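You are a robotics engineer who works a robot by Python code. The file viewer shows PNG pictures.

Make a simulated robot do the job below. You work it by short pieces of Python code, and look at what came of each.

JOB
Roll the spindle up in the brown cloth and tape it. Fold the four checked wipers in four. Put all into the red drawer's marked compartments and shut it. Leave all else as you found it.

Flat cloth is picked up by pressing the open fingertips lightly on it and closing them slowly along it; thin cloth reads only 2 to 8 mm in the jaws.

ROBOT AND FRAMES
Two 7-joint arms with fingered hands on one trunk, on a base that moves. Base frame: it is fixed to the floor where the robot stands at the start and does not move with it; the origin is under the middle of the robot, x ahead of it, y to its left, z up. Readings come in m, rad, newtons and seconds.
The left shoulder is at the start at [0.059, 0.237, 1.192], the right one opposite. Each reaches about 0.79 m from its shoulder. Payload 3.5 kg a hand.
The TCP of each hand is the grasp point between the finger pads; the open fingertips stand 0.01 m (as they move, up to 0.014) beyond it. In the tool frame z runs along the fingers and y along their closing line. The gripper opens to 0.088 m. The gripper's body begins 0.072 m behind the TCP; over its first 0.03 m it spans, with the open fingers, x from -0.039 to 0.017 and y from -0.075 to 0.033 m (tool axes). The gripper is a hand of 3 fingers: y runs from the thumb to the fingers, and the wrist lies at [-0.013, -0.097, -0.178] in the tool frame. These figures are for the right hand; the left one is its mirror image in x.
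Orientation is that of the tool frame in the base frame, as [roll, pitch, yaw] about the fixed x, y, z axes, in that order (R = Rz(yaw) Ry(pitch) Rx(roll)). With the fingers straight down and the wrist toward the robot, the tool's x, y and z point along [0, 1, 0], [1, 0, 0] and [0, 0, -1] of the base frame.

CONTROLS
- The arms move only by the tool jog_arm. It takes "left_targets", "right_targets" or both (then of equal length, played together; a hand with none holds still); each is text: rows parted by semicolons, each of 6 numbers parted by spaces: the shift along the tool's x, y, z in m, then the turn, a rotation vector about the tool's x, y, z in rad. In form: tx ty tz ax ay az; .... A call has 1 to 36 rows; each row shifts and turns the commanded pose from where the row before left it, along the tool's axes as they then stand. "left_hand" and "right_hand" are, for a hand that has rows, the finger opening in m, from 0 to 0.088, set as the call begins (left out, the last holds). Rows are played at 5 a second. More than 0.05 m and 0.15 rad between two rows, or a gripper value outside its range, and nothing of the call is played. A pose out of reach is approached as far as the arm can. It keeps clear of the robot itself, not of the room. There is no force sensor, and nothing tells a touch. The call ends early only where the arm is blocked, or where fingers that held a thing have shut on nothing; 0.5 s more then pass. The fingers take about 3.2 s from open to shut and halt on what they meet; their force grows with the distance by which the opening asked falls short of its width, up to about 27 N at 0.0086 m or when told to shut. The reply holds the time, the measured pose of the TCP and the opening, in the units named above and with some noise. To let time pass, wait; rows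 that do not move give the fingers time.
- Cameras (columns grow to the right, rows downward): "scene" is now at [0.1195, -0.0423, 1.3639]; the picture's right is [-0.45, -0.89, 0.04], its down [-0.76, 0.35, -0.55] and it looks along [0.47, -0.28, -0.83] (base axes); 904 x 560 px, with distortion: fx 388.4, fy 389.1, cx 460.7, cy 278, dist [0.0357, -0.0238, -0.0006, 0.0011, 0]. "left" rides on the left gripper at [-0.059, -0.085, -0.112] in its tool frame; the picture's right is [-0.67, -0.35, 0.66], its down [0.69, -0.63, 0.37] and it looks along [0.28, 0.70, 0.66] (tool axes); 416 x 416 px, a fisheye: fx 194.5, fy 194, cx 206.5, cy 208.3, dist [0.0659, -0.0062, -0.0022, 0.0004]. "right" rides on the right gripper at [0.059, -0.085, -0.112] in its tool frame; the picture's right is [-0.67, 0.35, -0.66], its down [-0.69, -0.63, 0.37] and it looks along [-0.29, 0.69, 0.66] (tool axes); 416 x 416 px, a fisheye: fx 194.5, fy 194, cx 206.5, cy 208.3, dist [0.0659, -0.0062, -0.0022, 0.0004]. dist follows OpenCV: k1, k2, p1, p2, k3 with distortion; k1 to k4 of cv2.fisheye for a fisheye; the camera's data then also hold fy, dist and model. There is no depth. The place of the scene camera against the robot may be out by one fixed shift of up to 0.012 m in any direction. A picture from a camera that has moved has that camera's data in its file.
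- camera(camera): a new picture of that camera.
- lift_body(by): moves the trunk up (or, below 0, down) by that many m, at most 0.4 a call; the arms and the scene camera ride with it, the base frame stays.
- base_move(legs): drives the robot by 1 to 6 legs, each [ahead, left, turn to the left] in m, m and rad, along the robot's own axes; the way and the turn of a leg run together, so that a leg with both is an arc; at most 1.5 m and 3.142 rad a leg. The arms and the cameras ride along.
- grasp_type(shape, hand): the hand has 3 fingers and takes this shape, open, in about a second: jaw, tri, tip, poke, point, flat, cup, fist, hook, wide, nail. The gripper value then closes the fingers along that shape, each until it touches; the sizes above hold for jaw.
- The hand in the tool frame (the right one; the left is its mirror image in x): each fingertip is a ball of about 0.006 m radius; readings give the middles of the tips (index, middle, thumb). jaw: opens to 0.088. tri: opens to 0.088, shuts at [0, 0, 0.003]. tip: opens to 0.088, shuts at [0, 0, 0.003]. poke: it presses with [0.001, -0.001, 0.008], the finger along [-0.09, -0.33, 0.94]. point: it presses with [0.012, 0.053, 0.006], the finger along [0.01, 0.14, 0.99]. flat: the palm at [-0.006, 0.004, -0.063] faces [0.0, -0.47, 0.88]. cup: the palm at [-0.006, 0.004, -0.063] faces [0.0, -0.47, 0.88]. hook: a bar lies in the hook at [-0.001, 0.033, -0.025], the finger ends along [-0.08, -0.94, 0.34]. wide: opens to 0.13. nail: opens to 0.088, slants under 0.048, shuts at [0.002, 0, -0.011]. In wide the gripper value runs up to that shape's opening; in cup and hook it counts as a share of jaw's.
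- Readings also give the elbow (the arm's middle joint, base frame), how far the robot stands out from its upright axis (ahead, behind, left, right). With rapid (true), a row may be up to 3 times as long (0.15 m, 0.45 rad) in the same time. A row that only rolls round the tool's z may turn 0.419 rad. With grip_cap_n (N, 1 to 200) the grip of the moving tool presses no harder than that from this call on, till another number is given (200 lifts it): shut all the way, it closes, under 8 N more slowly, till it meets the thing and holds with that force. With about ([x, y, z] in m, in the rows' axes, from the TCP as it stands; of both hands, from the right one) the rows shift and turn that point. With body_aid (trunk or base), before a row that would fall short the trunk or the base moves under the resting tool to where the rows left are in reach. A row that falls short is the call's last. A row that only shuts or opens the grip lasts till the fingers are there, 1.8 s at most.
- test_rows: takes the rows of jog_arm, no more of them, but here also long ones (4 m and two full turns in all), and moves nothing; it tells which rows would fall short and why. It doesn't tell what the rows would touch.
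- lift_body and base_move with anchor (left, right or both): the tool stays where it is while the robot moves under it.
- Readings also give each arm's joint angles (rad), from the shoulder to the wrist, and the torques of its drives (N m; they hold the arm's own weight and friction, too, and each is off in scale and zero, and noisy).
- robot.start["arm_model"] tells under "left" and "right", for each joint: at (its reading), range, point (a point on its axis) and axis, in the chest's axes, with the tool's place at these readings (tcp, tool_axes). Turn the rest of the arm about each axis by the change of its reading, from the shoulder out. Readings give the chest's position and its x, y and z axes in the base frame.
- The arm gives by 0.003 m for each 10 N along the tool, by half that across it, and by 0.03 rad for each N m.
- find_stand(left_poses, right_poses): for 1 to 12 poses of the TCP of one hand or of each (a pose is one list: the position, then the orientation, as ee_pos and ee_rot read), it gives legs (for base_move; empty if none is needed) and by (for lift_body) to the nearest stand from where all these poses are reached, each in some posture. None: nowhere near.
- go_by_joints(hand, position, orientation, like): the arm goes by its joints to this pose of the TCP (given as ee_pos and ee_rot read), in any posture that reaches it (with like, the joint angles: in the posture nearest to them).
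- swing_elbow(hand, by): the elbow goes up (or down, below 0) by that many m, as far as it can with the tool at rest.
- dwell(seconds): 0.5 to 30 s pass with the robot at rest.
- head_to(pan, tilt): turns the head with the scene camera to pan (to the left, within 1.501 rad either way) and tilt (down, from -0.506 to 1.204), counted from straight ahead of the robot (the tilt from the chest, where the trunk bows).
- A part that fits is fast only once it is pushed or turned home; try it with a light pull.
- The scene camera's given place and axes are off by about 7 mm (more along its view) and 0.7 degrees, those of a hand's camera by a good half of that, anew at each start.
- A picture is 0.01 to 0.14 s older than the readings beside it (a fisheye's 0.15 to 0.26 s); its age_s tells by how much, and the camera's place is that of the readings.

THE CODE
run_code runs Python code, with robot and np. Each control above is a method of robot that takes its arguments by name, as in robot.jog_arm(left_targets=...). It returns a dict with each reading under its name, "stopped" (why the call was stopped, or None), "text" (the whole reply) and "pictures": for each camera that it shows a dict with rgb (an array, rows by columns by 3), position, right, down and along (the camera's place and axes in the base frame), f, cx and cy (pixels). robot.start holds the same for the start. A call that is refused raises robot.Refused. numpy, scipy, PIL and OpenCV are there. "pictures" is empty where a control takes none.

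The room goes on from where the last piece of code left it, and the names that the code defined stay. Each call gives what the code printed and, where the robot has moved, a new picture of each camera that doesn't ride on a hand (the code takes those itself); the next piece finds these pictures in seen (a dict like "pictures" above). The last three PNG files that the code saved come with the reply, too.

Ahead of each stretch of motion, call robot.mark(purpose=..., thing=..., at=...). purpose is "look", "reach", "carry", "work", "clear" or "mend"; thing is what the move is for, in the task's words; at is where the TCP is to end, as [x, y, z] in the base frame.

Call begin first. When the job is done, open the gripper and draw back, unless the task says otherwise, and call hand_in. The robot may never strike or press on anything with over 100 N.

Request:
begin()

```text
The code runs in /workdir/runs/start0.
time_s: 0.0
left_ee_pos: [0.2785, -0.0362, 0.8541]
left_ee_rot: [-3.14, -0.003, 1.573]
left_width: 0.0879
left_shape: jaw
left_fingertips: [[-0.0041, 0.0491, 0.0022], [0.0087, 0.0501, 0.0029], [-0.0006, -0.05, 0.001]]
left_joint angles: [1.168, 0.246, -1.585, 2.162, 2.546, 2.536, -2.108]
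left_joint torques: [9.32, 0.72, 4.75, 2.35, -0.29, -0.13, -0.03]
left_elbow: [0.32, 0.228, 1.039]
right_ee_pos: [0.297, -0.3762, 0.8544]
right_ee_rot: [-3.14, -0.002, 1.573]
right_width: 0.0876
right_shape: jaw
right_fingertips: [[0.0048, 0.0491, 0.0015], [-0.0092, 0.0498, 0.0032], [-0.0001, -0.0503, 0.0008]]
right_joint angles: [-0.552, 1.37, 0.019, 2.384, 0.735, -0.929, 1.206]
right_joint torques: [0.97, 8.84, 3.91, 1.67, -0.24, 0.15, 0.05]
right_elbow: [-0.026, -0.533, 1.138]
trunk travel left (down, up): [-0.261, 0.193]
robot x, y, heading: [-0.0024, 0.0005, -0.004]
stands out: [0.4, 0.23, 0.31, 0.61]
chest position: [0.0019, -0.0019, 1.1852]
chest axes: [[0.9948, 0.0002, -0.1015], [0.0, 1.0, 0.0016], [0.1015, -0.0016, 0.9948]]
head pan, tilt: [-0.471, 0.895]
at 0 s; pictures: scene
```

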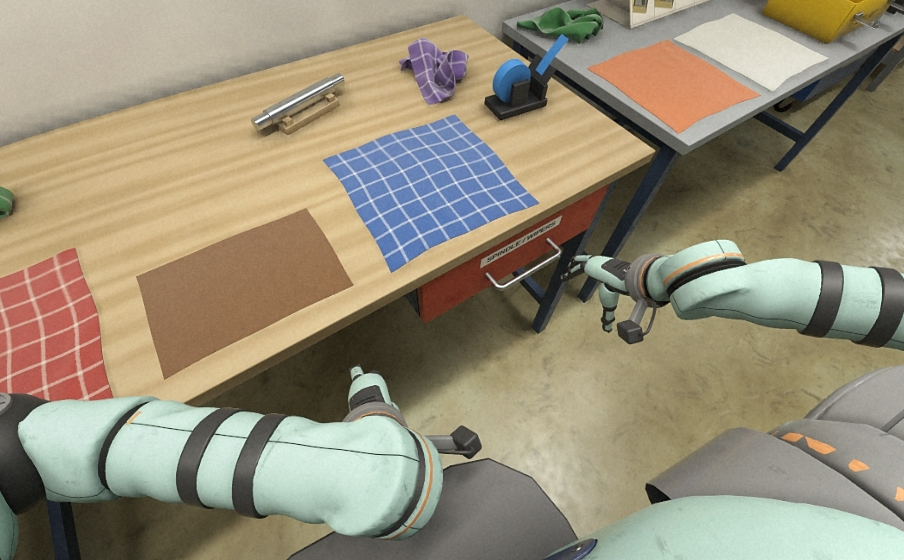

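```python
import json, os
from PIL import Image
print(robot.start.keys())
for k,v in robot.start.items():
    if k not in ('pictures',):
        print(k, v)
p=robot.start['pictures']['scene']
print({k:(v if k!='rgb' else v.shape) for k,v in p.items()})
print([m for m in dir(robot) if not m.startswith('_')])
Image.fromarray(p['rgb']).resize((1808,1120),Image.LANCZOS).save('s0.png')
for c in ['left','right']:
    r=robot.camera(camera=c)
    q=r['pictures'][c]
    print({k:(v if k!='rgb' else v.shape) for k,v in q.items()})
    Image.fromarray(q['rgb']).resize((832,832),Image.LANCZOS).save(c+'0.png')
```

```text
dict_keys(['stopped', 'text', 'time_s', 'left_ee_pos', 'left_ee_rot', 'left_width', 'left_shape', 'left_fingertips', 'left_joint angles', 'left_joint torques', 'left_elbow', 'right_ee_pos', 'right_ee_rot', 'right_width', 'right_shape', 'right_fingertips', 'right_joint angles', 'right_joint torques', 'right_elbow', 'trunk travel left (down, up)', 'robot x, y, heading', 'stands out', 'chest position', 'chest axes', 'head pan, tilt', 'pictures', 'arm_model'])
stopped None
text time_s: 0.0
left_ee_pos: [0.2785, -0.0362, 0.8541]
left_ee_rot: [-3.14, -0.003, 1.573]
left_width: 0.0879
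left_shape: jaw
left_fingertips: [[-0.0041, 0.0491, 0.0022], [0.0087, 0.0501, 0.0029], [-0.0006, -0.05, 0.001]]
left_joint angles: [1.168, 0.246, -1.585, 2.162, 2.546, 2.536, -2.108]
left_joint torques: [9.32, 0.72, 4.75, 2.35, -0.29, -0.13, -0.03]
left_elbow: [0.32, 0.228, 1.039]
right_ee_pos: [0.297, -0.3762, 0.8544]
right_ee_rot: [-3.14, -0.002, 1.573]
right_width: 0.0876
right_shape: jaw
right_fingertips: [[0.0048, 0.0491, 0.0015], [-0.0092, 0.0498, 0.0032], [-0.0001, -0.0503, 0.0008]]
right_joint angles: [-0.552, 1.37, 0.019, 2.384, 0.735, -0.929, 1.206]
right_joint torques: [0.97, 8.84, 3.91, 1.67, -0.24, 0.15, 0.05]
right_elbow: [-0.026, -0.533, 1.138]
trunk travel left (down, up): [-0.261, 0.193]
robot x, y, heading: [-0.0024, 0.0005, -0.004]
stands out: [0.4, 0.23, 0.31, 0.61]
chest position: [0.0019, -0.0019, 1.1852]
chest axes: [[0.9948, 0.0002, -0.1015], [0.0, 1.0, 0.0016], [0.1015, -0.0016, 0.9948]]
head pan, tilt: [-0.471, 0.895]
time_s 0.0
left_ee_pos [0.2785, -0.0362, 0.8541]
left_ee_rot [-3.14, -0.003, 1.573]
left_width 0.0879
left_shape jaw
left_fingertips [[-0.0041, 0.0491, 0.0022], [0.0087, 0.0501, 0.0029], [-0.0006, -0.05, 0.001]]
left_joint angles [1.168, 0.246, -1.585, 2.162, 2.546, 2.536, -2.108]
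left_joint torques [9.32, 0.72, 4.75, 2.35, -0.29, -0.13, -0.03]
left_elbow [0.32, 0.228, 1.039]
right_ee_pos [0.297, -0.3762, 0.8544]
right_ee_rot [-3.14, -0.002, 1.573]
right_width 0.0876
right_shape jaw
right_fingertips [[0.0048, 0.0491, 0.0015], [-0.0092, 0.0498, 0.0032], [-0.0001, -0.0503, 0.0008]]
right_joint angles [-0.552, 1.37, 0.019, 2.384, 0.735, -0.929, 1.206]
right_joint torques [0.97, 8.84, 3.91, 1.67, -0.24, 0.15, 0.05]
right_elbow [-0.026, -0.533, 1.138]
trunk travel left (down, up) [-0.261, 0.193]
robot x, y, heading [-0.0024, 0.0005, -0.004]
stands out [0.4, 0.23, 0.31, 0.61]
chest position [0.0019, -0.0019, 1.1852]
chest axes [[0.9948, 0.0002, -0.1015], [0.0, 1.0, 0.0016], [0.1015, -0.0016, 0.9948]]
head pan, tilt [-0.471, 0.895]
arm_model {'left': {'at': [1.16815, 0.24522, -1.58546, 2.16334, 2.54678, 2.53544, -2.10836], 'range': [[-1.15192, 2.96706], [-0.40143, 2.56563], [-2.56563, 2.56563], [0.03491, 2.51327], [-2.86234, 2.86234], [-2.86234, 2.86234], [-3.00197, 3.00197]], 'point': [[0.0382, 0.175, 0.0008], [0.0565, 0.2388, 0.0123], [0.1396, 0.2444, -0.0228], [0.3317, 0.23, -0.113], [0.3017, 0.1403, -0.1288], [0.1929, -0.0208, -0.1327], [0.2303, -0.0208, -0.1731]], 'axis': [[0.0003, -0.9558, -0.294], [0.3905, -0.2705, 0.88], [-0.9192, -0.0626, 0.3887], [-0.3897, 0.2846, -0.8759], [0.5597, 0.8285, 0.0202], [0.2046, 0.4443, 0.8722], [-0.6801, -0.0003, 0.7331]], 'slides': [False, False, False, False, False, False, False], 'tcp': [0.3074, -0.0334, -0.2997], 'tool_axes': [[-0.0012, 1.0, -0.0007], [0.9948, 0.0013, 0.1019], [0.1019, -0.0006, -0.9948]]}, 'right': {'at': [-0.55152, 1.37043, 0.01972, 2.38342, 0.73513, -0.92764, 1.20602], 'range': [[-1.15192, 2.96706], [-0.40143, 2.56563], [-2.56563, 2.56563], [0.03491, 2.51327], [-2.86234, 2.86234], [-2.86234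, 2.86234], [-3.00197, 3.00197]], 'point': [[0.0382, -0.1711, 0.0013], [0.0277, -0.2376, 0.0043], [0.005, -0.3242, -0.0075], [-0.0231, -0.531, -0.0488], [0.0608, -0.4998, -0.0831], [0.2114, -0.3859, -0.1293], [0.2488, -0.3859, -0.1696]], 'axis': [[-0.0006, -0.9549, 0.2971], [-0.8524, 0.1558, 0.4991], [-0.2513, -0.9592, -0.1298], [0.4416, -0.2329, 0.8664], [0.7747, 0.5862, -0.2372], [0.934, -0.3071, 0.1828], [0.679, -0.0006, -0.7341]], 'slides': [False, False, False, False, False, False, False], 'tcp': [0.3257, -0.3734, -0.2965], 'tool_axes': [[-0.0015, 1.0, -0.0022], [0.9949, 0.0017, 0.1004], [0.1004, -0.002, -0.9949]]}}
{'position': array([ 0.1195, -0.0423,  1.3639]), 'right': array([-0.4509, -0.8915,  0.0446]), 'down': array([-0.7559,  0.3549, -0.5502]), 'along': array([ 0.4746, -0.2818, -0.8339]), 'f': 388.4, 'cx': 460.7, 'cy': 278.0, 'fy': 389.1, 'dist': array([ 0.0357, -0.0238, -0.0006,  0.0011,  0.    ]), 'model': 'radial', 'age_s': 0.107, 'rgb': (560, 904, 3)}
['Refused', 'start']
{'position': array([ 0.1937, -0.0946,  0.9659]), 'right': array([-0.3481, -0.668 , -0.6578]), 'down': array([-0.6308,  0.6859, -0.3627]), 'along': array([ 0.6935,  0.2886, -0.6601]), 'f': 194.5, 'cx': 206.5, 'cy': 208.3, 'fy': 194.0, 'dist': array([ 0.0659, -0.0062, -0.0022,  0.0004]), 'model': 'fisheye', 'age_s': 0.204, 'rgb': (416, 416, 3)}
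{'position': array([ 0.2119, -0.3175,  0.9669]), 'right': array([ 0.3513, -0.6708,  0.6532]), 'down': array([-0.6291, -0.6858, -0.366 ]), 'along': array([ 0.6935, -0.2823, -0.6629]), 'f': 194.5, 'cx': 206.5, 'cy': 208.3, 'fy': 194.0, 'dist': array([ 0.0659, -0.0062, -0.0022,  0.0004]), 'model': 'fisheye', 'age_s': 0.164, 'rgb': (416, 416, 3)}
at 0 s; pictures: s0.png, left0.png, right0.png
```

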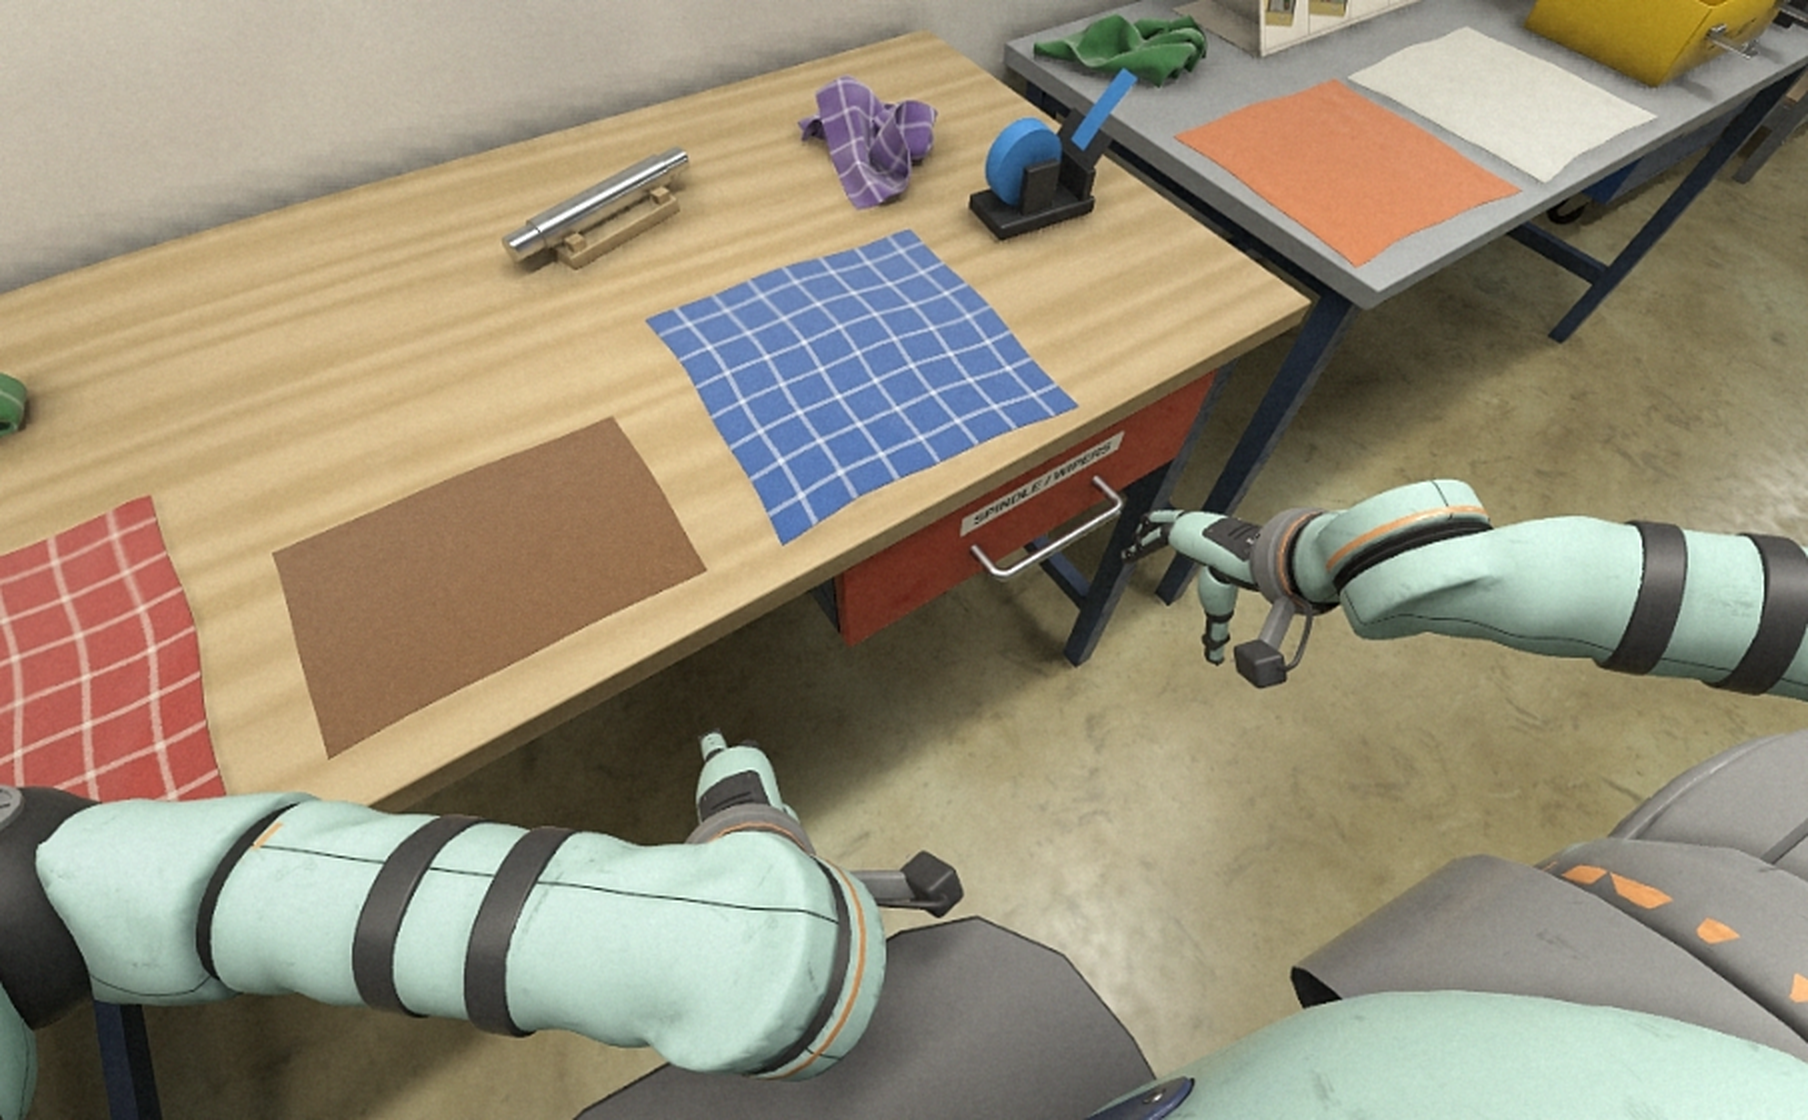

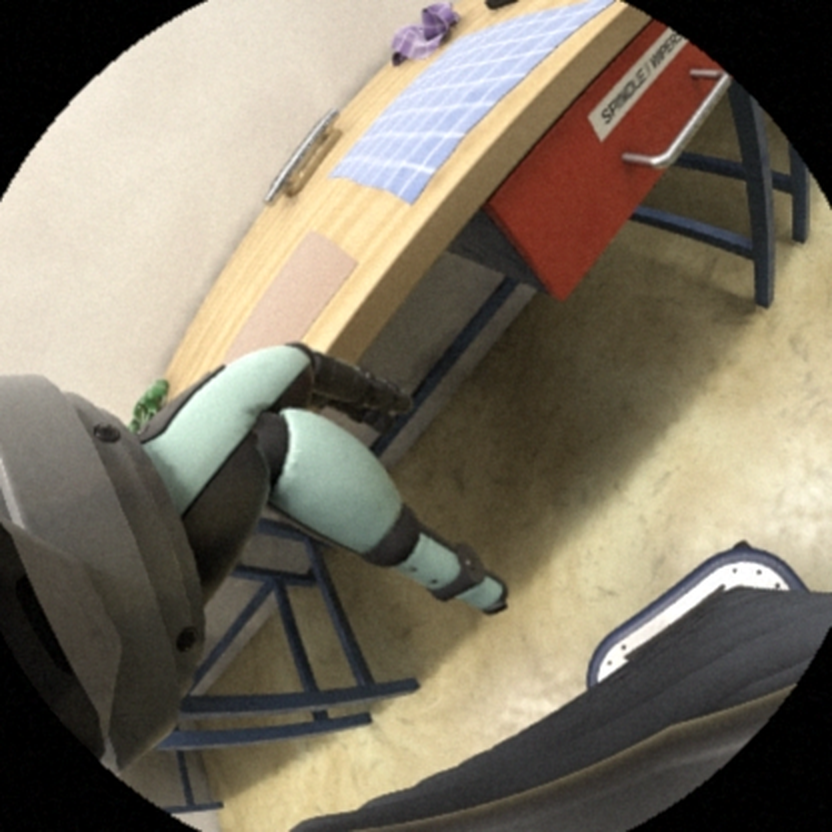

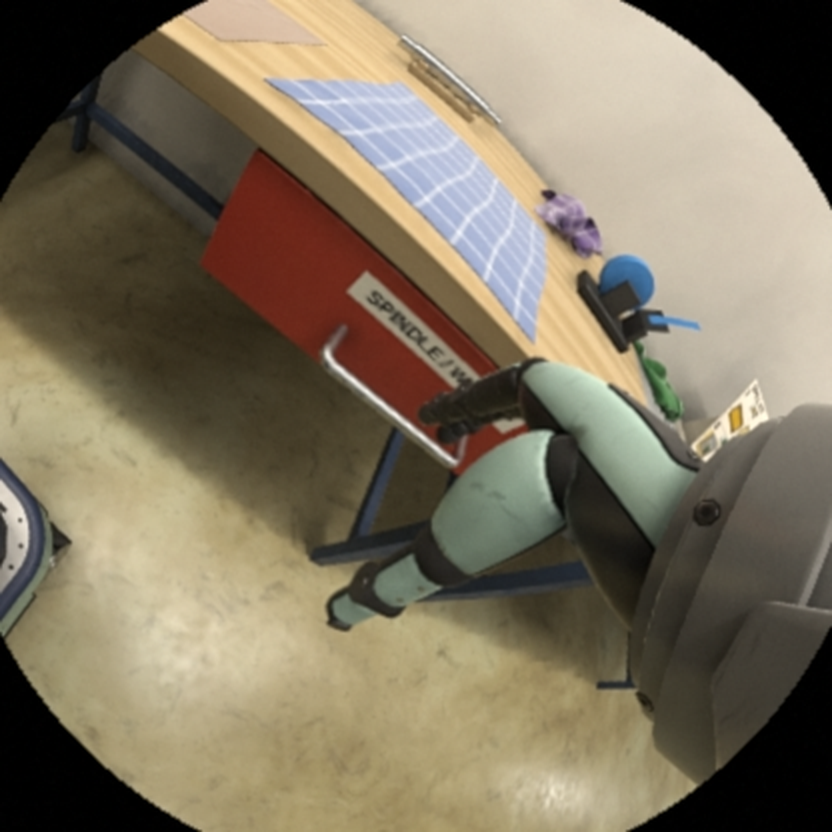

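```python
import cv2, pickle
from scipy.spatial.transform import Rotation as Rot
from PIL import Image, ImageDraw
def ray(p,u,v):
    K=np.array([[p['f'],0,p['cx']],[0,p.get('fy',p['f']),p['cy']],[0,0,1.]])
    pts=np.array([[[u,v]]],dtype=np.float64)
    if p.get('model')=='fisheye':
        x=(u-p['cx'])/p['f']; y=(v-p['cy'])/p['fy']
        td=np.hypot(x,y); k=p['dist']; th=td
        for _ in range(20):
            f=th*(1+k[0]*th**2+k[1]*th**4+k[2]*th**6+k[3]*th**8)-td
            df=1+3*k[0]*th**2+5*k[1]*th**4+7*k[2]*th**6+9*k[3]*th**8
            th-=f/df
        s=np.sin(th)/max(td,1e-9)
        d=p['right']*x*s+p['down']*y*s+p['along']*np.cos(th)
    else:
        n=cv2.undistortPointsIter(pts,K,np.array(p['dist'],float),None,None,(3,50,1e-9))[0,0]
        d=p['right']*n[0]+p['down']*n[1]+p['along']
    return np.array(p['position'],float), d/np.linalg.norm(d)
def onz(p,u,v,z):
    o,d=ray(p,u,v); return o+d*(z-o[2])/d[2]
def onx(p,u,v,x):
    o,d=ray(p,u,v); return o+d*(x-o[0])/d[0]
def ony(p,u,v,y):
    o,d=ray(p,u,v); return o+d*(y-o[1])/d[1]
def proj(p,P):
    P=np.atleast_2d(np.array(P,float))-p['position']
    X=np.stack([P@p['right'],P@p['down'],P@p['along']],1)
    k=p['dist']
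    if p.get('model')=='fisheye':
        r=np.hypot(X[:,0],X[:,1]); th=np.arctan2(r,X[:,2])
        td=th*(1+k[0]*th**2+k[1]*th**4+k[2]*th**6+k[3]*th**8)
        x=X[:,0]/np.maximum(r,1e-9)*td; y=X[:,1]/np.maximum(r,1e-9)*td
    else:
        a=X[:,0]/X[:,2]; b=X[:,1]/X[:,2]; r2=a*a+b*b
        rad=1+k[0]*r2+k[1]*r2**2+k[4]*r2**3
        x=a*rad+2*k[2]*a*b+k[3]*(r2+2*a*a); y=b*rad+k[2]*(r2+2*b*b)+2*k[3]*a*b
        bad=(X[:,2]<=0.01)|(r2>3.0); x[bad]=-100;y[bad]=-100
    return np.stack([x*p['f']+p['cx'],y*p['fy']+p['cy']],1)
def tri(obs):
    A=np.zeros((3,3));b=np.zeros(3);R=[]
    for p,u,v in obs:
        o,d=ray(p,u,v);M=np.eye(3)-np.outer(d,d);A+=M;b+=M@o;R.append((o,M))
    X=np.linalg.solve(A,b)
    return X,[round(float(np.linalg.norm(M@(X-o))),4) for o,M in R]
def crop(p,box,s,name,grid=None):
    im=Image.fromarray(p['rgb']).crop(box); im=im.resize((int(im.width*s),int(im.height*s)),Image.BICUBIC)
    if grid:
        d=ImageDraw.Draw(im)
        for u in range((box[0]//grid+1)*grid,box[2],grid):
            x=(u-box[0]+.5)*s; d.line([(x,0),(x,8)],fill=(255,0,0)); d.text((x+2,8),str(u),fill=(255,0,0))
        for v in range((box[1]//grid+1)*grid,box[3],grid):
            y=(v-box[1]+.5)*s; d.line([(0,y),(8,y)],fill=(255,0,0)); d.text((10,y-5),str(v),fill=(255,0,0))
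    im.save(name)
def ortho(p,z,xr,yr,res=0.001,name=None,grid=0.05):
    # top view: up = +x, right = -y
    xs=np.arange(xr[1],xr[0],-res); ys=np.arange(yr[1],yr[0],-res)
    X,Y=np.meshgrid(xs,ys,indexing='ij')
    uv=proj(p,np.stack([X.ravel(),Y.ravel(),np.full(X.size,z)],1)).reshape(X.shape+(2,)).astype(np.float32)
    im=cv2.remap(p['rgb'],uv[...,0],uv[...,1],cv2.INTER_CUBIC)
    if name:
        I=Image.fromarray(im); d=ImageDraw.Draw(I,'RGBA')
        for x in np.arange(np.ceil(xr[0]/grid)*grid,xr[1],grid):
            r=(xr[1]-x)/res; d.line([(0,r),(I.width,r)],fill=(0,0,0,50)); d.text((2,r-11),'%.2f'%x,fill=(0,0,0,255))
        for y in np.arange(np.ceil(yr[0]/grid)*grid,yr[1],grid):
            c=(yr[1]-y)/res; d.line([(c,0),(c,I.height)],fill=(0,0,0,50)); d.text((c+2,2),'%.2f'%y,fill=(0,0,0,255))
        I.save(name)
    return im
def cam(c): return robot.camera(camera=c)['pictures'][c]
S0=cam('scene'); L0=cam('left'); R0=cam('right')
# triangulate a few points
print('blue near-left',tri([(S0,391,272),(L0,206,101.5),(R0,132.5,40)]))
print('blue far-left',tri([(S0,323,160),(L0,165.5,87.5),(R0,202,41.5)]))
print('blue near-right',tri([(S0,538.5,203),(R0,267,171)]))
print('brown near-right',tri([(S0,353,285),(L0,179,132)]))
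print('brown far-right',tri([(S0,306.5,208.5),(L0,155.5,115.5),(R0,163,22)]))
print('drawer bottom-left',tri([(S0,424,322),(L0,281,150),(R0,101,132)]))
robot.mark(purpose='look',thing='wipers on the bench',at=[0.2785,-0.0362,0.8541])
r=robot.head_to(pan=0.45,tilt=0.75)
print(r['text'])
```

```text
blue near-left (array([ 0.48047723, -0.12686242,  0.84327196]), [0.0071, 0.0045, 0.0049])
blue far-left (array([ 0.7834193 , -0.1089074 ,  0.84436287]), [0.0113, 0.0041, 0.0074])
blue near-right (array([ 0.5011081 , -0.42628414,  0.84734037]), [0.004, 0.004])
brown near-right (array([ 0.47099518, -0.06257357,  0.85140423]), [0.0032, 0.0032])
brown far-right (array([ 0.67094096, -0.0418822 ,  0.84249655]), [0.0068, 0.0027, 0.0051])
drawer bottom-left (array([ 0.46034796, -0.16832382,  0.66949673]), [0.0081, 0.006, 0.0043])
time_s: 1.6
left_ee_pos: [0.2785, -0.0367, 0.8538]
left_ee_rot: [-3.14, -0.003, 1.573]
left_width: 0.0879
left_shape: jaw
left_fingertips: [[-0.0041, 0.0491, 0.0022], [0.0087, 0.0501, 0.0029], [-0.0006, -0.05, 0.001]]
left_joint angles: [1.168, 0.244, -1.585, 2.161, 2.548, 2.534, -2.11]
left_joint torques: [9.29, 0.72, 4.77, 2.45, -0.29, -0.13, -0.02]
left_elbow: [0.32, 0.228, 1.039]
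right_ee_pos: [0.2971, -0.3766, 0.8547]
right_ee_rot: [-3.138, -0.002, 1.573]
right_width: 0.0876
right_shape: jaw
right_fingertips: [[0.0048, 0.0491, 0.0015], [-0.0092, 0.0498, 0.0032], [-0.0001, -0.0503, 0.0008]]
right_joint angles: [-0.553, 1.374, 0.023, 2.382, 0.738, -0.925, 1.204]
right_joint torques: [1.02, 8.8, 3.92, 1.74, -0.25, 0.14, 0.04]
right_elbow: [-0.026, -0.533, 1.139]
trunk travel left (down, up): [-0.261, 0.193]
robot x, y, heading: [-0.0024, 0.0005, -0.004]
stands out: [0.4, 0.23, 0.31, 0.61]
chest position: [0.002, -0.0019, 1.1852]
chest axes: [[0.9948, 0.0002, -0.1015], [0.0, 1.0, 0.0016], [0.1015, -0.0016, 0.9948]]
head pan, tilt: [0.45, 0.749]
at 2 s; pictures: scene
```

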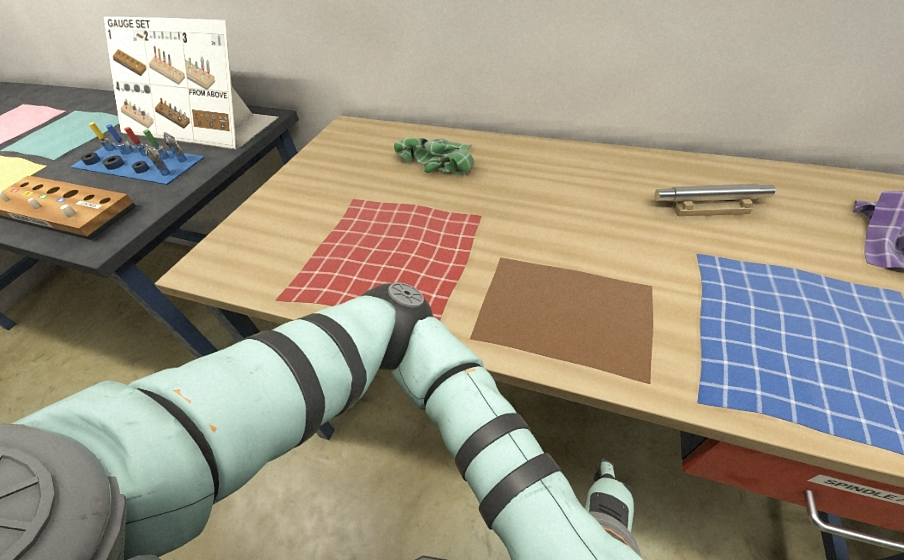

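```python
S1=cam('scene')
print(S1['position'],S1['right'],S1['down'],S1['along'])
ZT=0.845
ortho(S0,ZT,(0.35,1.3),(-0.9,0.5),0.001,'o0.png')
ortho(S1,ZT,(0.35,1.3),(-0.5,1.0),0.001,'o1.png')
crop(S0,(380,20,620,140),6,'c0.png',20)
```

```text
[0.13   0.0403 1.3768] [ 0.4333 -0.9001 -0.0457] [-0.6841 -0.2955 -0.6668] [ 0.5867  0.3202 -0.7438]
at 2 s; pictures: o0.png, o1.png, c0.png
```

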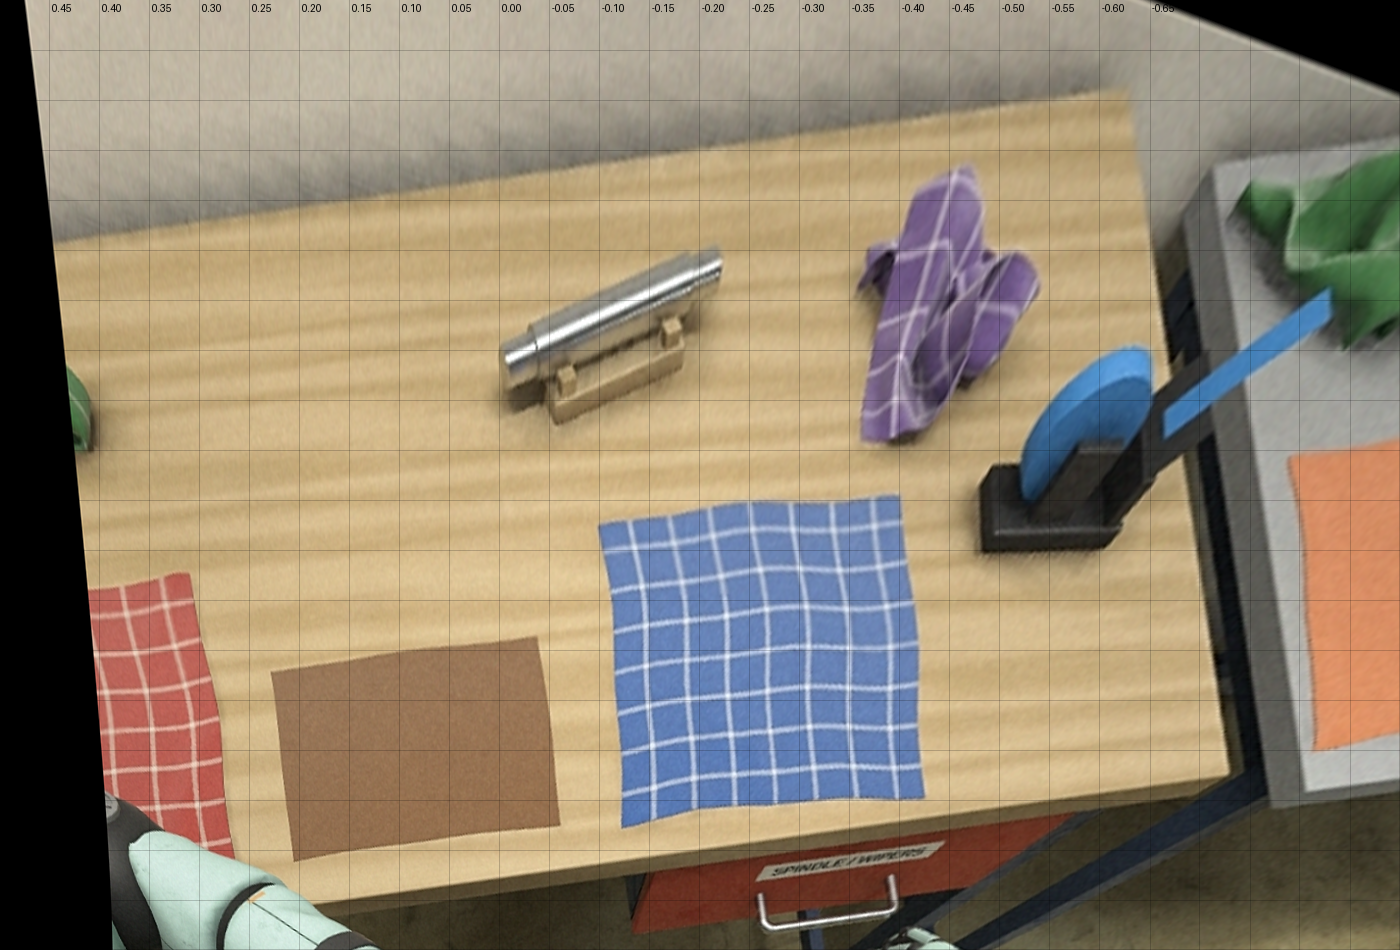

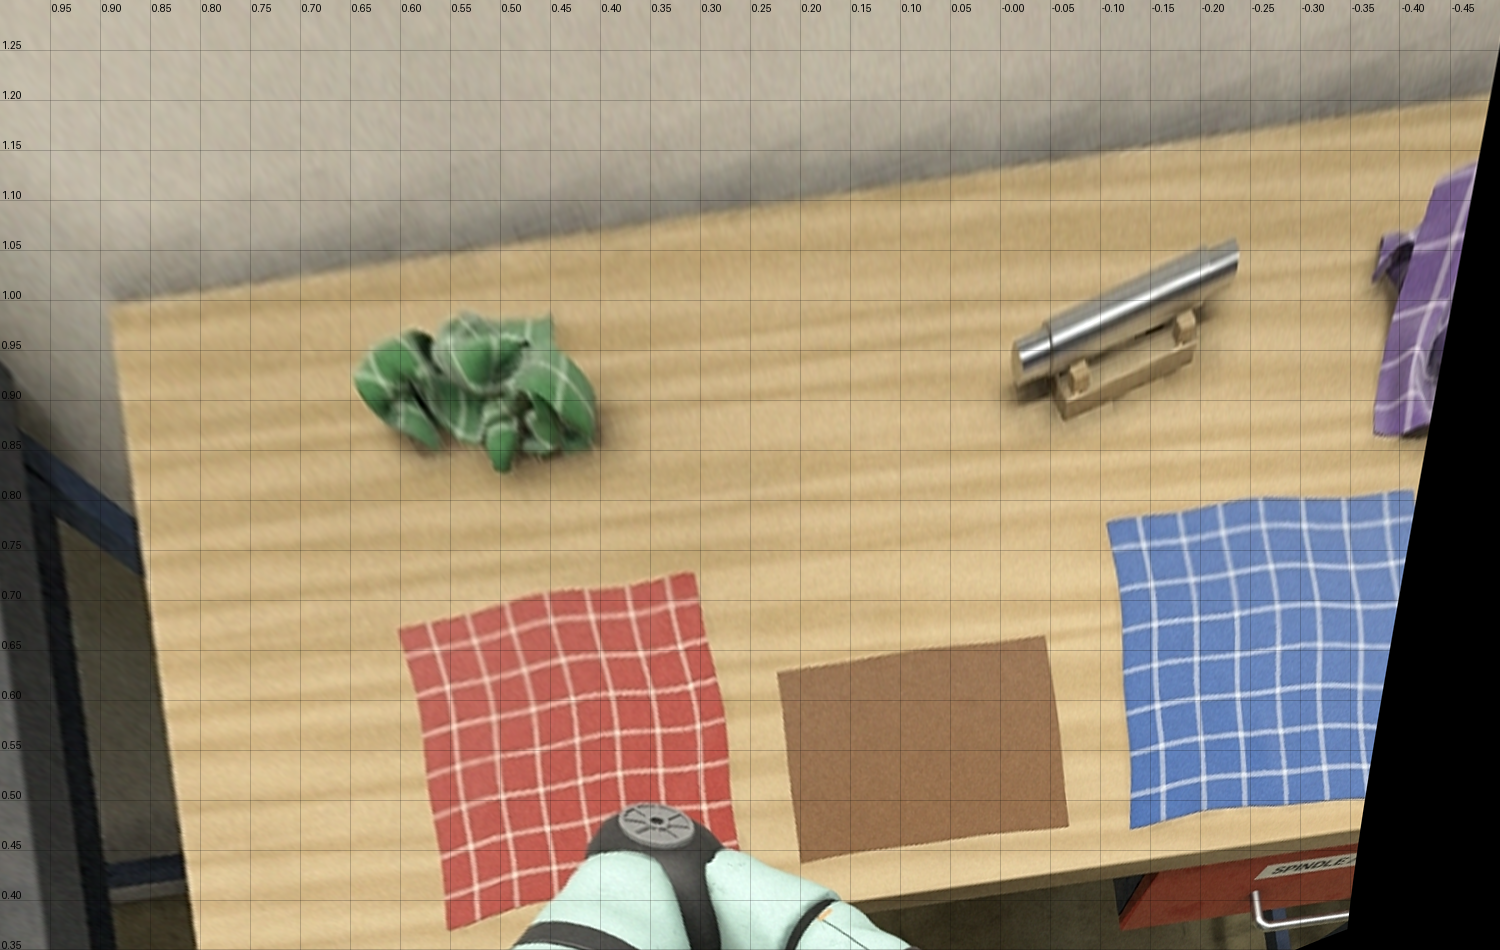

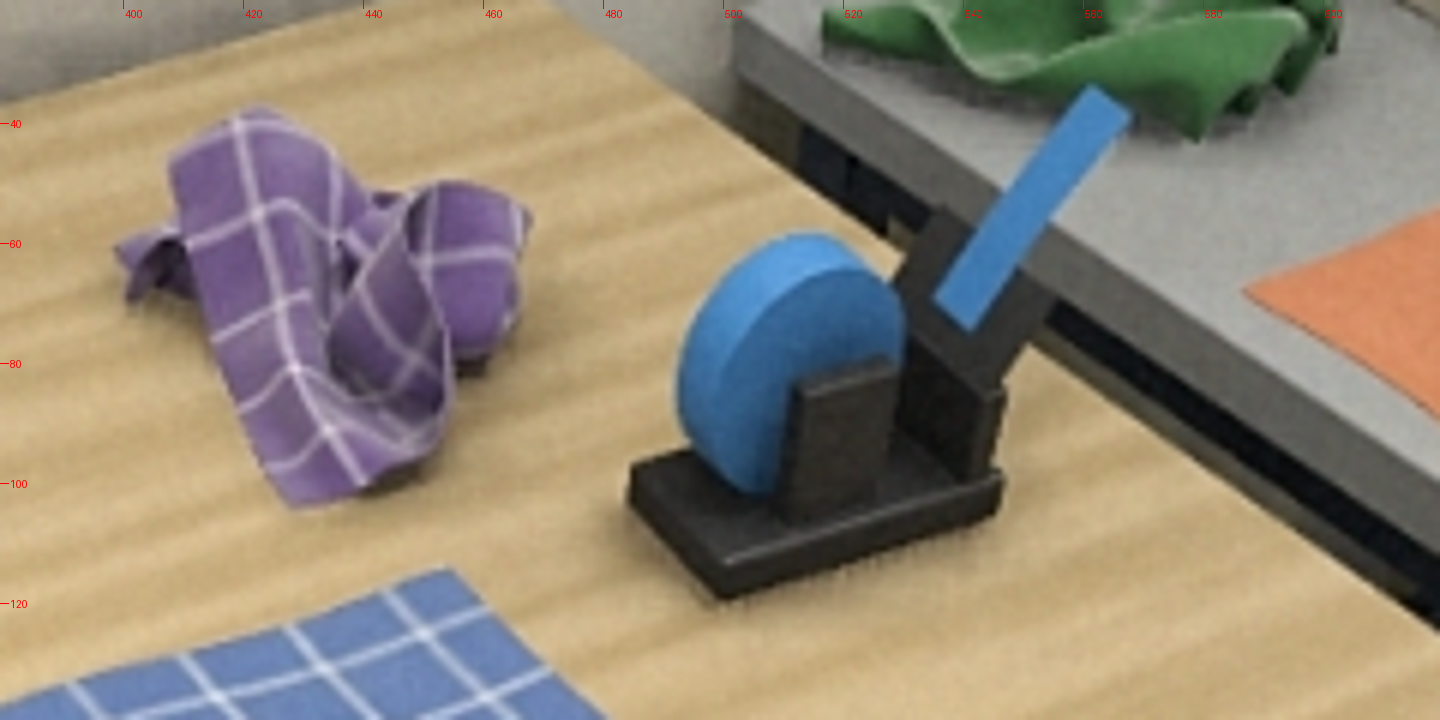

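```python
from scipy.optimize import least_squares
AM=robot.start['arm_model']
def fk(h,q,full=False):
    m=AM[h]; R=np.eye(3); t=np.zeros(3); pts=[]; axs=[]
    for i in range(7):
        a=np.array(m['axis'][i]);a=a/np.linalg.norm(a); p=np.array(m['point'][i])
        pts.append(R@p+t); axs.append(R@a)
        Ri=Rot.from_rotvec(a*(q[i]-m['at'][i])).as_matrix()
        t=R@(p-Ri@p)+t; R=R@Ri
    P=R@np.array(m['tcp'])+t; Rt=R@np.array(m['tool_axes']).T
    if full: return P,Rt,np.array(pts),np.array(axs)
    return P,Rt
for h in ('left','right'):
    P,Rt,pts,axs=fk(h,np.zeros(7),True)
    print(h,P.round(3)); print(Rt.round(3)); print(pts.round(3)); print(axs.round(3))
down=[-3.14,0,1.715]
for P in ([0.93,-0.11,0.88],[0.8,-0.39,0.85],[0.75,-0.62,0.97]):
    try: print(P,robot.find_stand(right_poses=[P+down]))
    except Exception as e: print(e)
try: print(robot.find_stand(left_poses=[[0.9,0.5,0.86]+down]))
except Exception as e: print(e)
```

```text
left [ 0.01   0.228 -0.787]
[[ 0.     0.8   -0.601]
 [ 1.    -0.001 -0.001]
 [-0.002 -0.601 -0.8  ]]
[[ 0.038  0.175  0.001]
 [ 0.038  0.242  0.001]
 [ 0.038  0.242 -0.09 ]
 [ 0.068  0.242 -0.3  ]
 [ 0.039  0.242 -0.392]
 [ 0.039  0.241 -0.586]
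 [ 0.039  0.241 -0.641]]
[[ 0.    -0.956 -0.294]
 [ 1.    -0.     0.002]
 [-0.001  0.002  1.   ]
 [-0.    -1.     0.001]
 [-0.001  0.002  1.   ]
 [-0.001 -0.865  0.502]
 [-0.002  0.002  1.   ]]
right [ 0.01  -0.227 -0.786]
[[ 0.     0.799 -0.601]
 [ 1.    -0.001 -0.001]
 [-0.002 -0.601 -0.799]]
[[ 0.038 -0.171  0.001]
 [ 0.038 -0.238  0.001]
 [ 0.038 -0.239 -0.089]
 [ 0.067 -0.239 -0.3  ]
 [ 0.039 -0.239 -0.391]
 [ 0.039 -0.24  -0.585]
 [ 0.039 -0.24  -0.64 ]]
[[-0.001 -0.955  0.297]
 [-1.     0.    -0.001]
 [ 0.001 -0.002 -1.   ]
 [-0.    -1.     0.002]
 [ 0.002 -0.002 -1.   ]
 [ 0.001 -0.867 -0.499]
 [ 0.001 -0.002 -1.   ]]
[0.93, -0.11, 0.88] {'stopped': None, 'text': 'legs: [[0.3, 0.075, 0.0]]\nby: -0.1', 'legs': [[0.3, 0.075, 0.0]], 'by': -0.1, 'pictures': {}}
[0.8, -0.39, 0.85] {'stopped': None, 'text': 'legs: [[0.15, -0.075, 0.0]]\nby: -0.2', 'legs': [[0.15, -0.075, 0.0]], 'by': -0.2, 'pictures': {}}
[0.75, -0.62, 0.97] {'stopped': None, 'text': 'legs: [[0.225, -0.225, 0.0]]\nby: 0.0', 'legs': [[0.225, -0.225, 0.0]], 'by': 0.0, 'pictures': {}}
{'stopped': None, 'text': 'legs: [[0.3, 0.075, 0.0]]\nby: -0.1', 'legs': [[0.3, 0.075, 0.0]], 'by': -0.1, 'pictures': {}}
at 2 s; pictures: scene
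```

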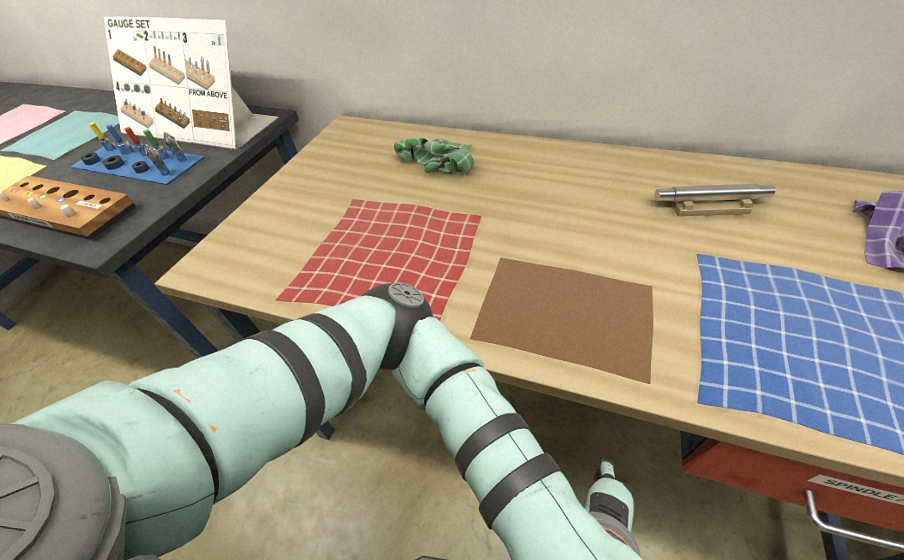

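```python
TH=np.radians(8.3); RB=Rot.from_euler('z',TH).as_matrix()   # bench -> base
def toB(P): return np.array(P,float)@RB
def toW(P): return np.array(P,float)@RB.T
def picB(p):
    q=dict(p)
    for k in ('position','right','down','along'): q[k]=toB(p[k])
    return q
ST={'last':robot.start}
def upd(r):
    if 'left_ee_pos' in r: ST['last']=r
    return r
def meas(h,r=None):
    r=r or ST['last']
    return toB(r[h+'_ee_pos']), RB.T@Rot.from_euler('xyz',r[h+'_ee_rot']).as_matrix()
R_DOWN=np.array([[0,1,0],[1,0,0],[0,0,-1.]]).T
def ori(yaw=0,tilt=0,side=0):
    # yaw (deg) about vertical (+: fingers side turns left), tilt (deg): + fingertips point forward, side (deg): about tool y
    return Rot.from_euler('z',yaw,degrees=True).as_matrix()@Rot.from_euler('y',-tilt,degrees=True).as_matrix()@Rot.from_euler('x',side,degrees=True).as_matrix()@R_DOWN
def chest(r=None):
    r=r or ST['last']
    return toB(r['chest position']), RB.T@np.array(r['chest axes']).T
def chest_at(a,b,yaw=0,z=1.1852):
    return np.array([a+0.004,b-0.002,z]), Rot.from_euler('z',yaw,degrees=True).as_matrix()@Rot.from_euler('y',0.1017).as_matrix()
LIM=np.array(AM['left']['range'])
def ik(h,P,R,ch,q0,w=0.02,qn=None):
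    Pc=ch[1].T@(np.array(P)-ch[0]); Rc=ch[1].T@R
    qn=q0 if qn is None else qn
    def f(q):
        p,r=fk(h,q); return np.r_[(p-Pc)*10,Rot.from_matrix(r@Rc.T).as_rotvec()*2,w*(q-qn)]
    s=least_squares(f,np.clip(q0,LIM[:,0]+.02,LIM[:,1]-.02),bounds=(LIM[:,0]+.01,LIM[:,1]-.01),max_nfev=60)
    e=f(s.x); return s.x, np.linalg.norm(e[:3])/10, np.linalg.norm(e[3:6])/2
def elbow(h,q,ch): return ch[1]@fk(h,q,True)[2][3]+ch[0]
QN=np.array([0.1,0.8,-0.3,1.8,0.6,-0.7,0.6])
np.set_printoptions(precision=3,suppress=True,linewidth=160)
ch=chest_at(0,0)
for P,o in [([0.35,0.13,0.85],(0,0)),([0.35,0.13,0.85],(-40,0)),([0.6,0.13,0.85],(0,0)),([0.6,0.13,0.85],(-40,0)),([0.45,0.0,0.85],(-90,0)),([0.45,0.1,0.88],(0,50)),([0.45,0.1,1.2],(-45,30)),([0.72,0.24,0.88],(0,20)),([0.3,0.2,1.0],(0,0))]:
    for q0 in (np.array([-0.3,1.1,0,2.1,0.7,-0.9,1.0]),np.array([-0.3,1.1,0,2.1,2.5,0.9,-2.]),np.array([-0.3,1.1,0,2.1,-2.5,0.9,-2.])):
        q,e1,e2=ik('left',P,ori(*o),ch,q0)
        print(P,o,q,round(e1,3),round(e2,3),elbow('left',q,ch))
    print()
for u,v in [(320,295),(297,340),(370,275)]:
    print([onz(L0,u,v,z) for z in (0.1,0.3,0.5)])
print([onz(R0,25,265,z) for z in (0.1,0.3,0.5)])
```

```text
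[0.35, 0.13, 0.85] (0, 0) [ 0.039  0.199 -0.501  2.356  0.482 -2.02   1.174] 0.0 0.0 [0.05  0.285 0.883]
[0.35, 0.13, 0.85] (0, 0) [ 0.397  0.675 -0.857  2.376  2.521  2.075 -2.712] 0.0 0.0 [0.156 0.402 0.95 ]
[0.35, 0.13, 0.85] (0, 0) [ 2.153  0.243 -2.533  2.304 -2.852  1.128 -0.512] 0.009 0.111 [0.336 0.156 1.311]

[0.35, 0.13, 0.85] (-40, 0) [ 0.289  0.781 -0.624  2.332  0.983 -1.493  0.787] 0.0 0.0 [0.127 0.434 0.964]
[0.35, 0.13, 0.85] (-40, 0) [ 1.799  0.892 -2.395  2.338  2.852  0.886 -1.325] 0.0 0.001 [0.329 0.367 1.258]
[0.35, 0.13, 0.85] (-40, 0) [ 0.638  1.075 -1.017  2.325 -2.852  1.173 -2.763] 0.004 0.041 [0.193 0.476 1.057]

[0.6, 0.13, 0.85] (0, 0) [ 0.756  0.3   -0.419  1.416  0.664 -1.574  1.048] 0.0 0.0 [0.261 0.286 0.969]
[0.6, 0.13, 0.85] (0, 0) [ 0.755  0.302 -0.437  1.424  2.852  1.578 -2.992] 0.001 0.023 [0.261 0.287 0.968]
[0.6, 0.13, 0.85] (0, 0) [ 1.131  0.687 -1.182  1.434 -2.852  1.269 -2.347] 0.0 0.0 [0.318 0.355 1.083]

[0.6, 0.13, 0.85] (-40, 0) [ 0.816  0.444 -0.444  1.291  1.194 -1.335  0.163] 0.0 0.0 [0.275 0.323 0.995]
[0.6, 0.13, 0.85] (-40, 0) [ 1.766  0.64  -2.33   1.299  2.852 -0.096 -0.644] 0.0 0.001 [0.357 0.3   1.232]
[0.6, 0.13, 0.85] (-40, 0) [ 1.501  0.788 -1.818  1.321 -1.71   0.414 -2.992] 0.001 0.009 [0.341 0.354 1.179]

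[0.45, 0.0, 0.85] (-90, 0) [ 0.753  0.326 -0.604  1.558  1.583 -1.648 -0.23 ] 0.0 0.0 [0.259 0.29  0.967]
[0.45, 0.0, 0.85] (-90, 0) [ 1.441  0.68  -1.658  1.577  2.03  -0.63  -0.476] 0.0 0.0 [0.348 0.328 1.155]
[0.45, 0.0, 0.85] (-90, 0) [ 1.855  0.501 -2.27   1.566 -2.852 -0.3   -1.667] 0.0 0.001 [0.362 0.25  1.249]

[0.45, 0.1, 0.88] (0, 50) [ 0.059  0.33  -0.73   2.034 -0.835 -1.005  1.521] 0.0 0.0 [0.053 0.319 0.89 ]
[0.45, 0.1, 0.88] (0, 50) [-0.006  0.247 -0.658  2.031  1.791  0.885 -2.19 ] 0.0 0.0 [0.033 0.296 0.885]
[0.45, 0.1, 0.88] (0, 50) [-0.153  0.172 -0.315  1.842 -2.852 -0.213 -2.992] 0.034 0.434 [-0.009  0.283  0.887]

[0.45, 0.1, 1.2] (-45, 30) [ 1.036  1.051 -0.306  2.272  1.58  -1.352  0.916] 0.0 0.0 [0.265 0.455 1.14 ]
[0.45, 0.1, 1.2] (-45, 30) [ 2.79   1.301 -2.556  2.281  2.852  0.17  -0.69 ] 0.001 0.004 [0.158 0.417 1.431]
[0.45, 0.1, 1.2] (-45, 30) [ 1.071  1.127 -0.374  2.275 -2.272  1.255 -2.921] 0.0 0.0 [0.257 0.465 1.159]

[0.72, 0.24, 0.88] (0, 20) [ 0.882  0.459 -0.387  1.034  0.494 -0.842  0.7  ] 0.0 0.0 [0.29  0.323 1.012]
[0.72, 0.24, 0.88] (0, 20) [ 0.833  0.251 -0.089  1.058  2.852  0.906 -2.992] 0.005 0.099 [0.28  0.275 0.985]
[0.72, 0.24, 0.88] (0, 20) [ 1.143  0.732 -1.164  1.046 -2.852  0.666 -2.217] 0.0 0.002 [0.316 0.366 1.092]

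[0.3, 0.2, 1.0] (0, 0) [ 0.666  0.85  -0.344  2.503  2.24  -2.852  2.414] 0.047 0.224 [0.223 0.437 1.03 ]
[0.3, 0.2, 1.0] (0, 0) [-0.4    2.556  0.04   2.503  2.852  0.309 -0.418] 0.051 0.348 [0.158 0.414 1.399]
[0.3, 0.2, 1.0] (0, 0) [ 0.792  1.106 -0.516  2.503 -2.852  2.269 -2.695] 0.047 0.238 [0.222 0.477 1.1  ]

[array([0.276, 0.032, 0.1  ]), array([0.257, 0.003, 0.3  ]), array([ 0.238, -0.026,  0.5  ])]
[array([0.172, 0.215, 0.1  ]), array([0.177, 0.143, 0.3  ]), array([0.182, 0.072, 0.5  ])]
[array([ 0.211, -0.171,  0.1  ]), array([ 0.207, -0.153,  0.3  ]), array([ 0.203, -0.136,  0.5  ])]
[array([ 0.207, -0.159,  0.1  ]), array([ 0.208, -0.195,  0.3  ]), array([ 0.209, -0.232,  0.5  ])]
at 2 s; pictures: none, as the robot has not moved
```

```python
S0b,S1b,L0b,R0b=map(picB,(S0,S1,L0,R0))
crop(S0,(240,60,360,145),9,'a.png',10)
crop(S1,(645,170,785,230),9,'b.png',10)
crop(R0,(190,5,265,75),12,'c.png',10)
print(tri([(S0,488,459),(L0,363,293)]))
```

```text
(array([ 0.176, -0.107,  0.9  ]), [0.0202, 0.0202])
at 2 s; pictures: a.png, b.png, c.png
```

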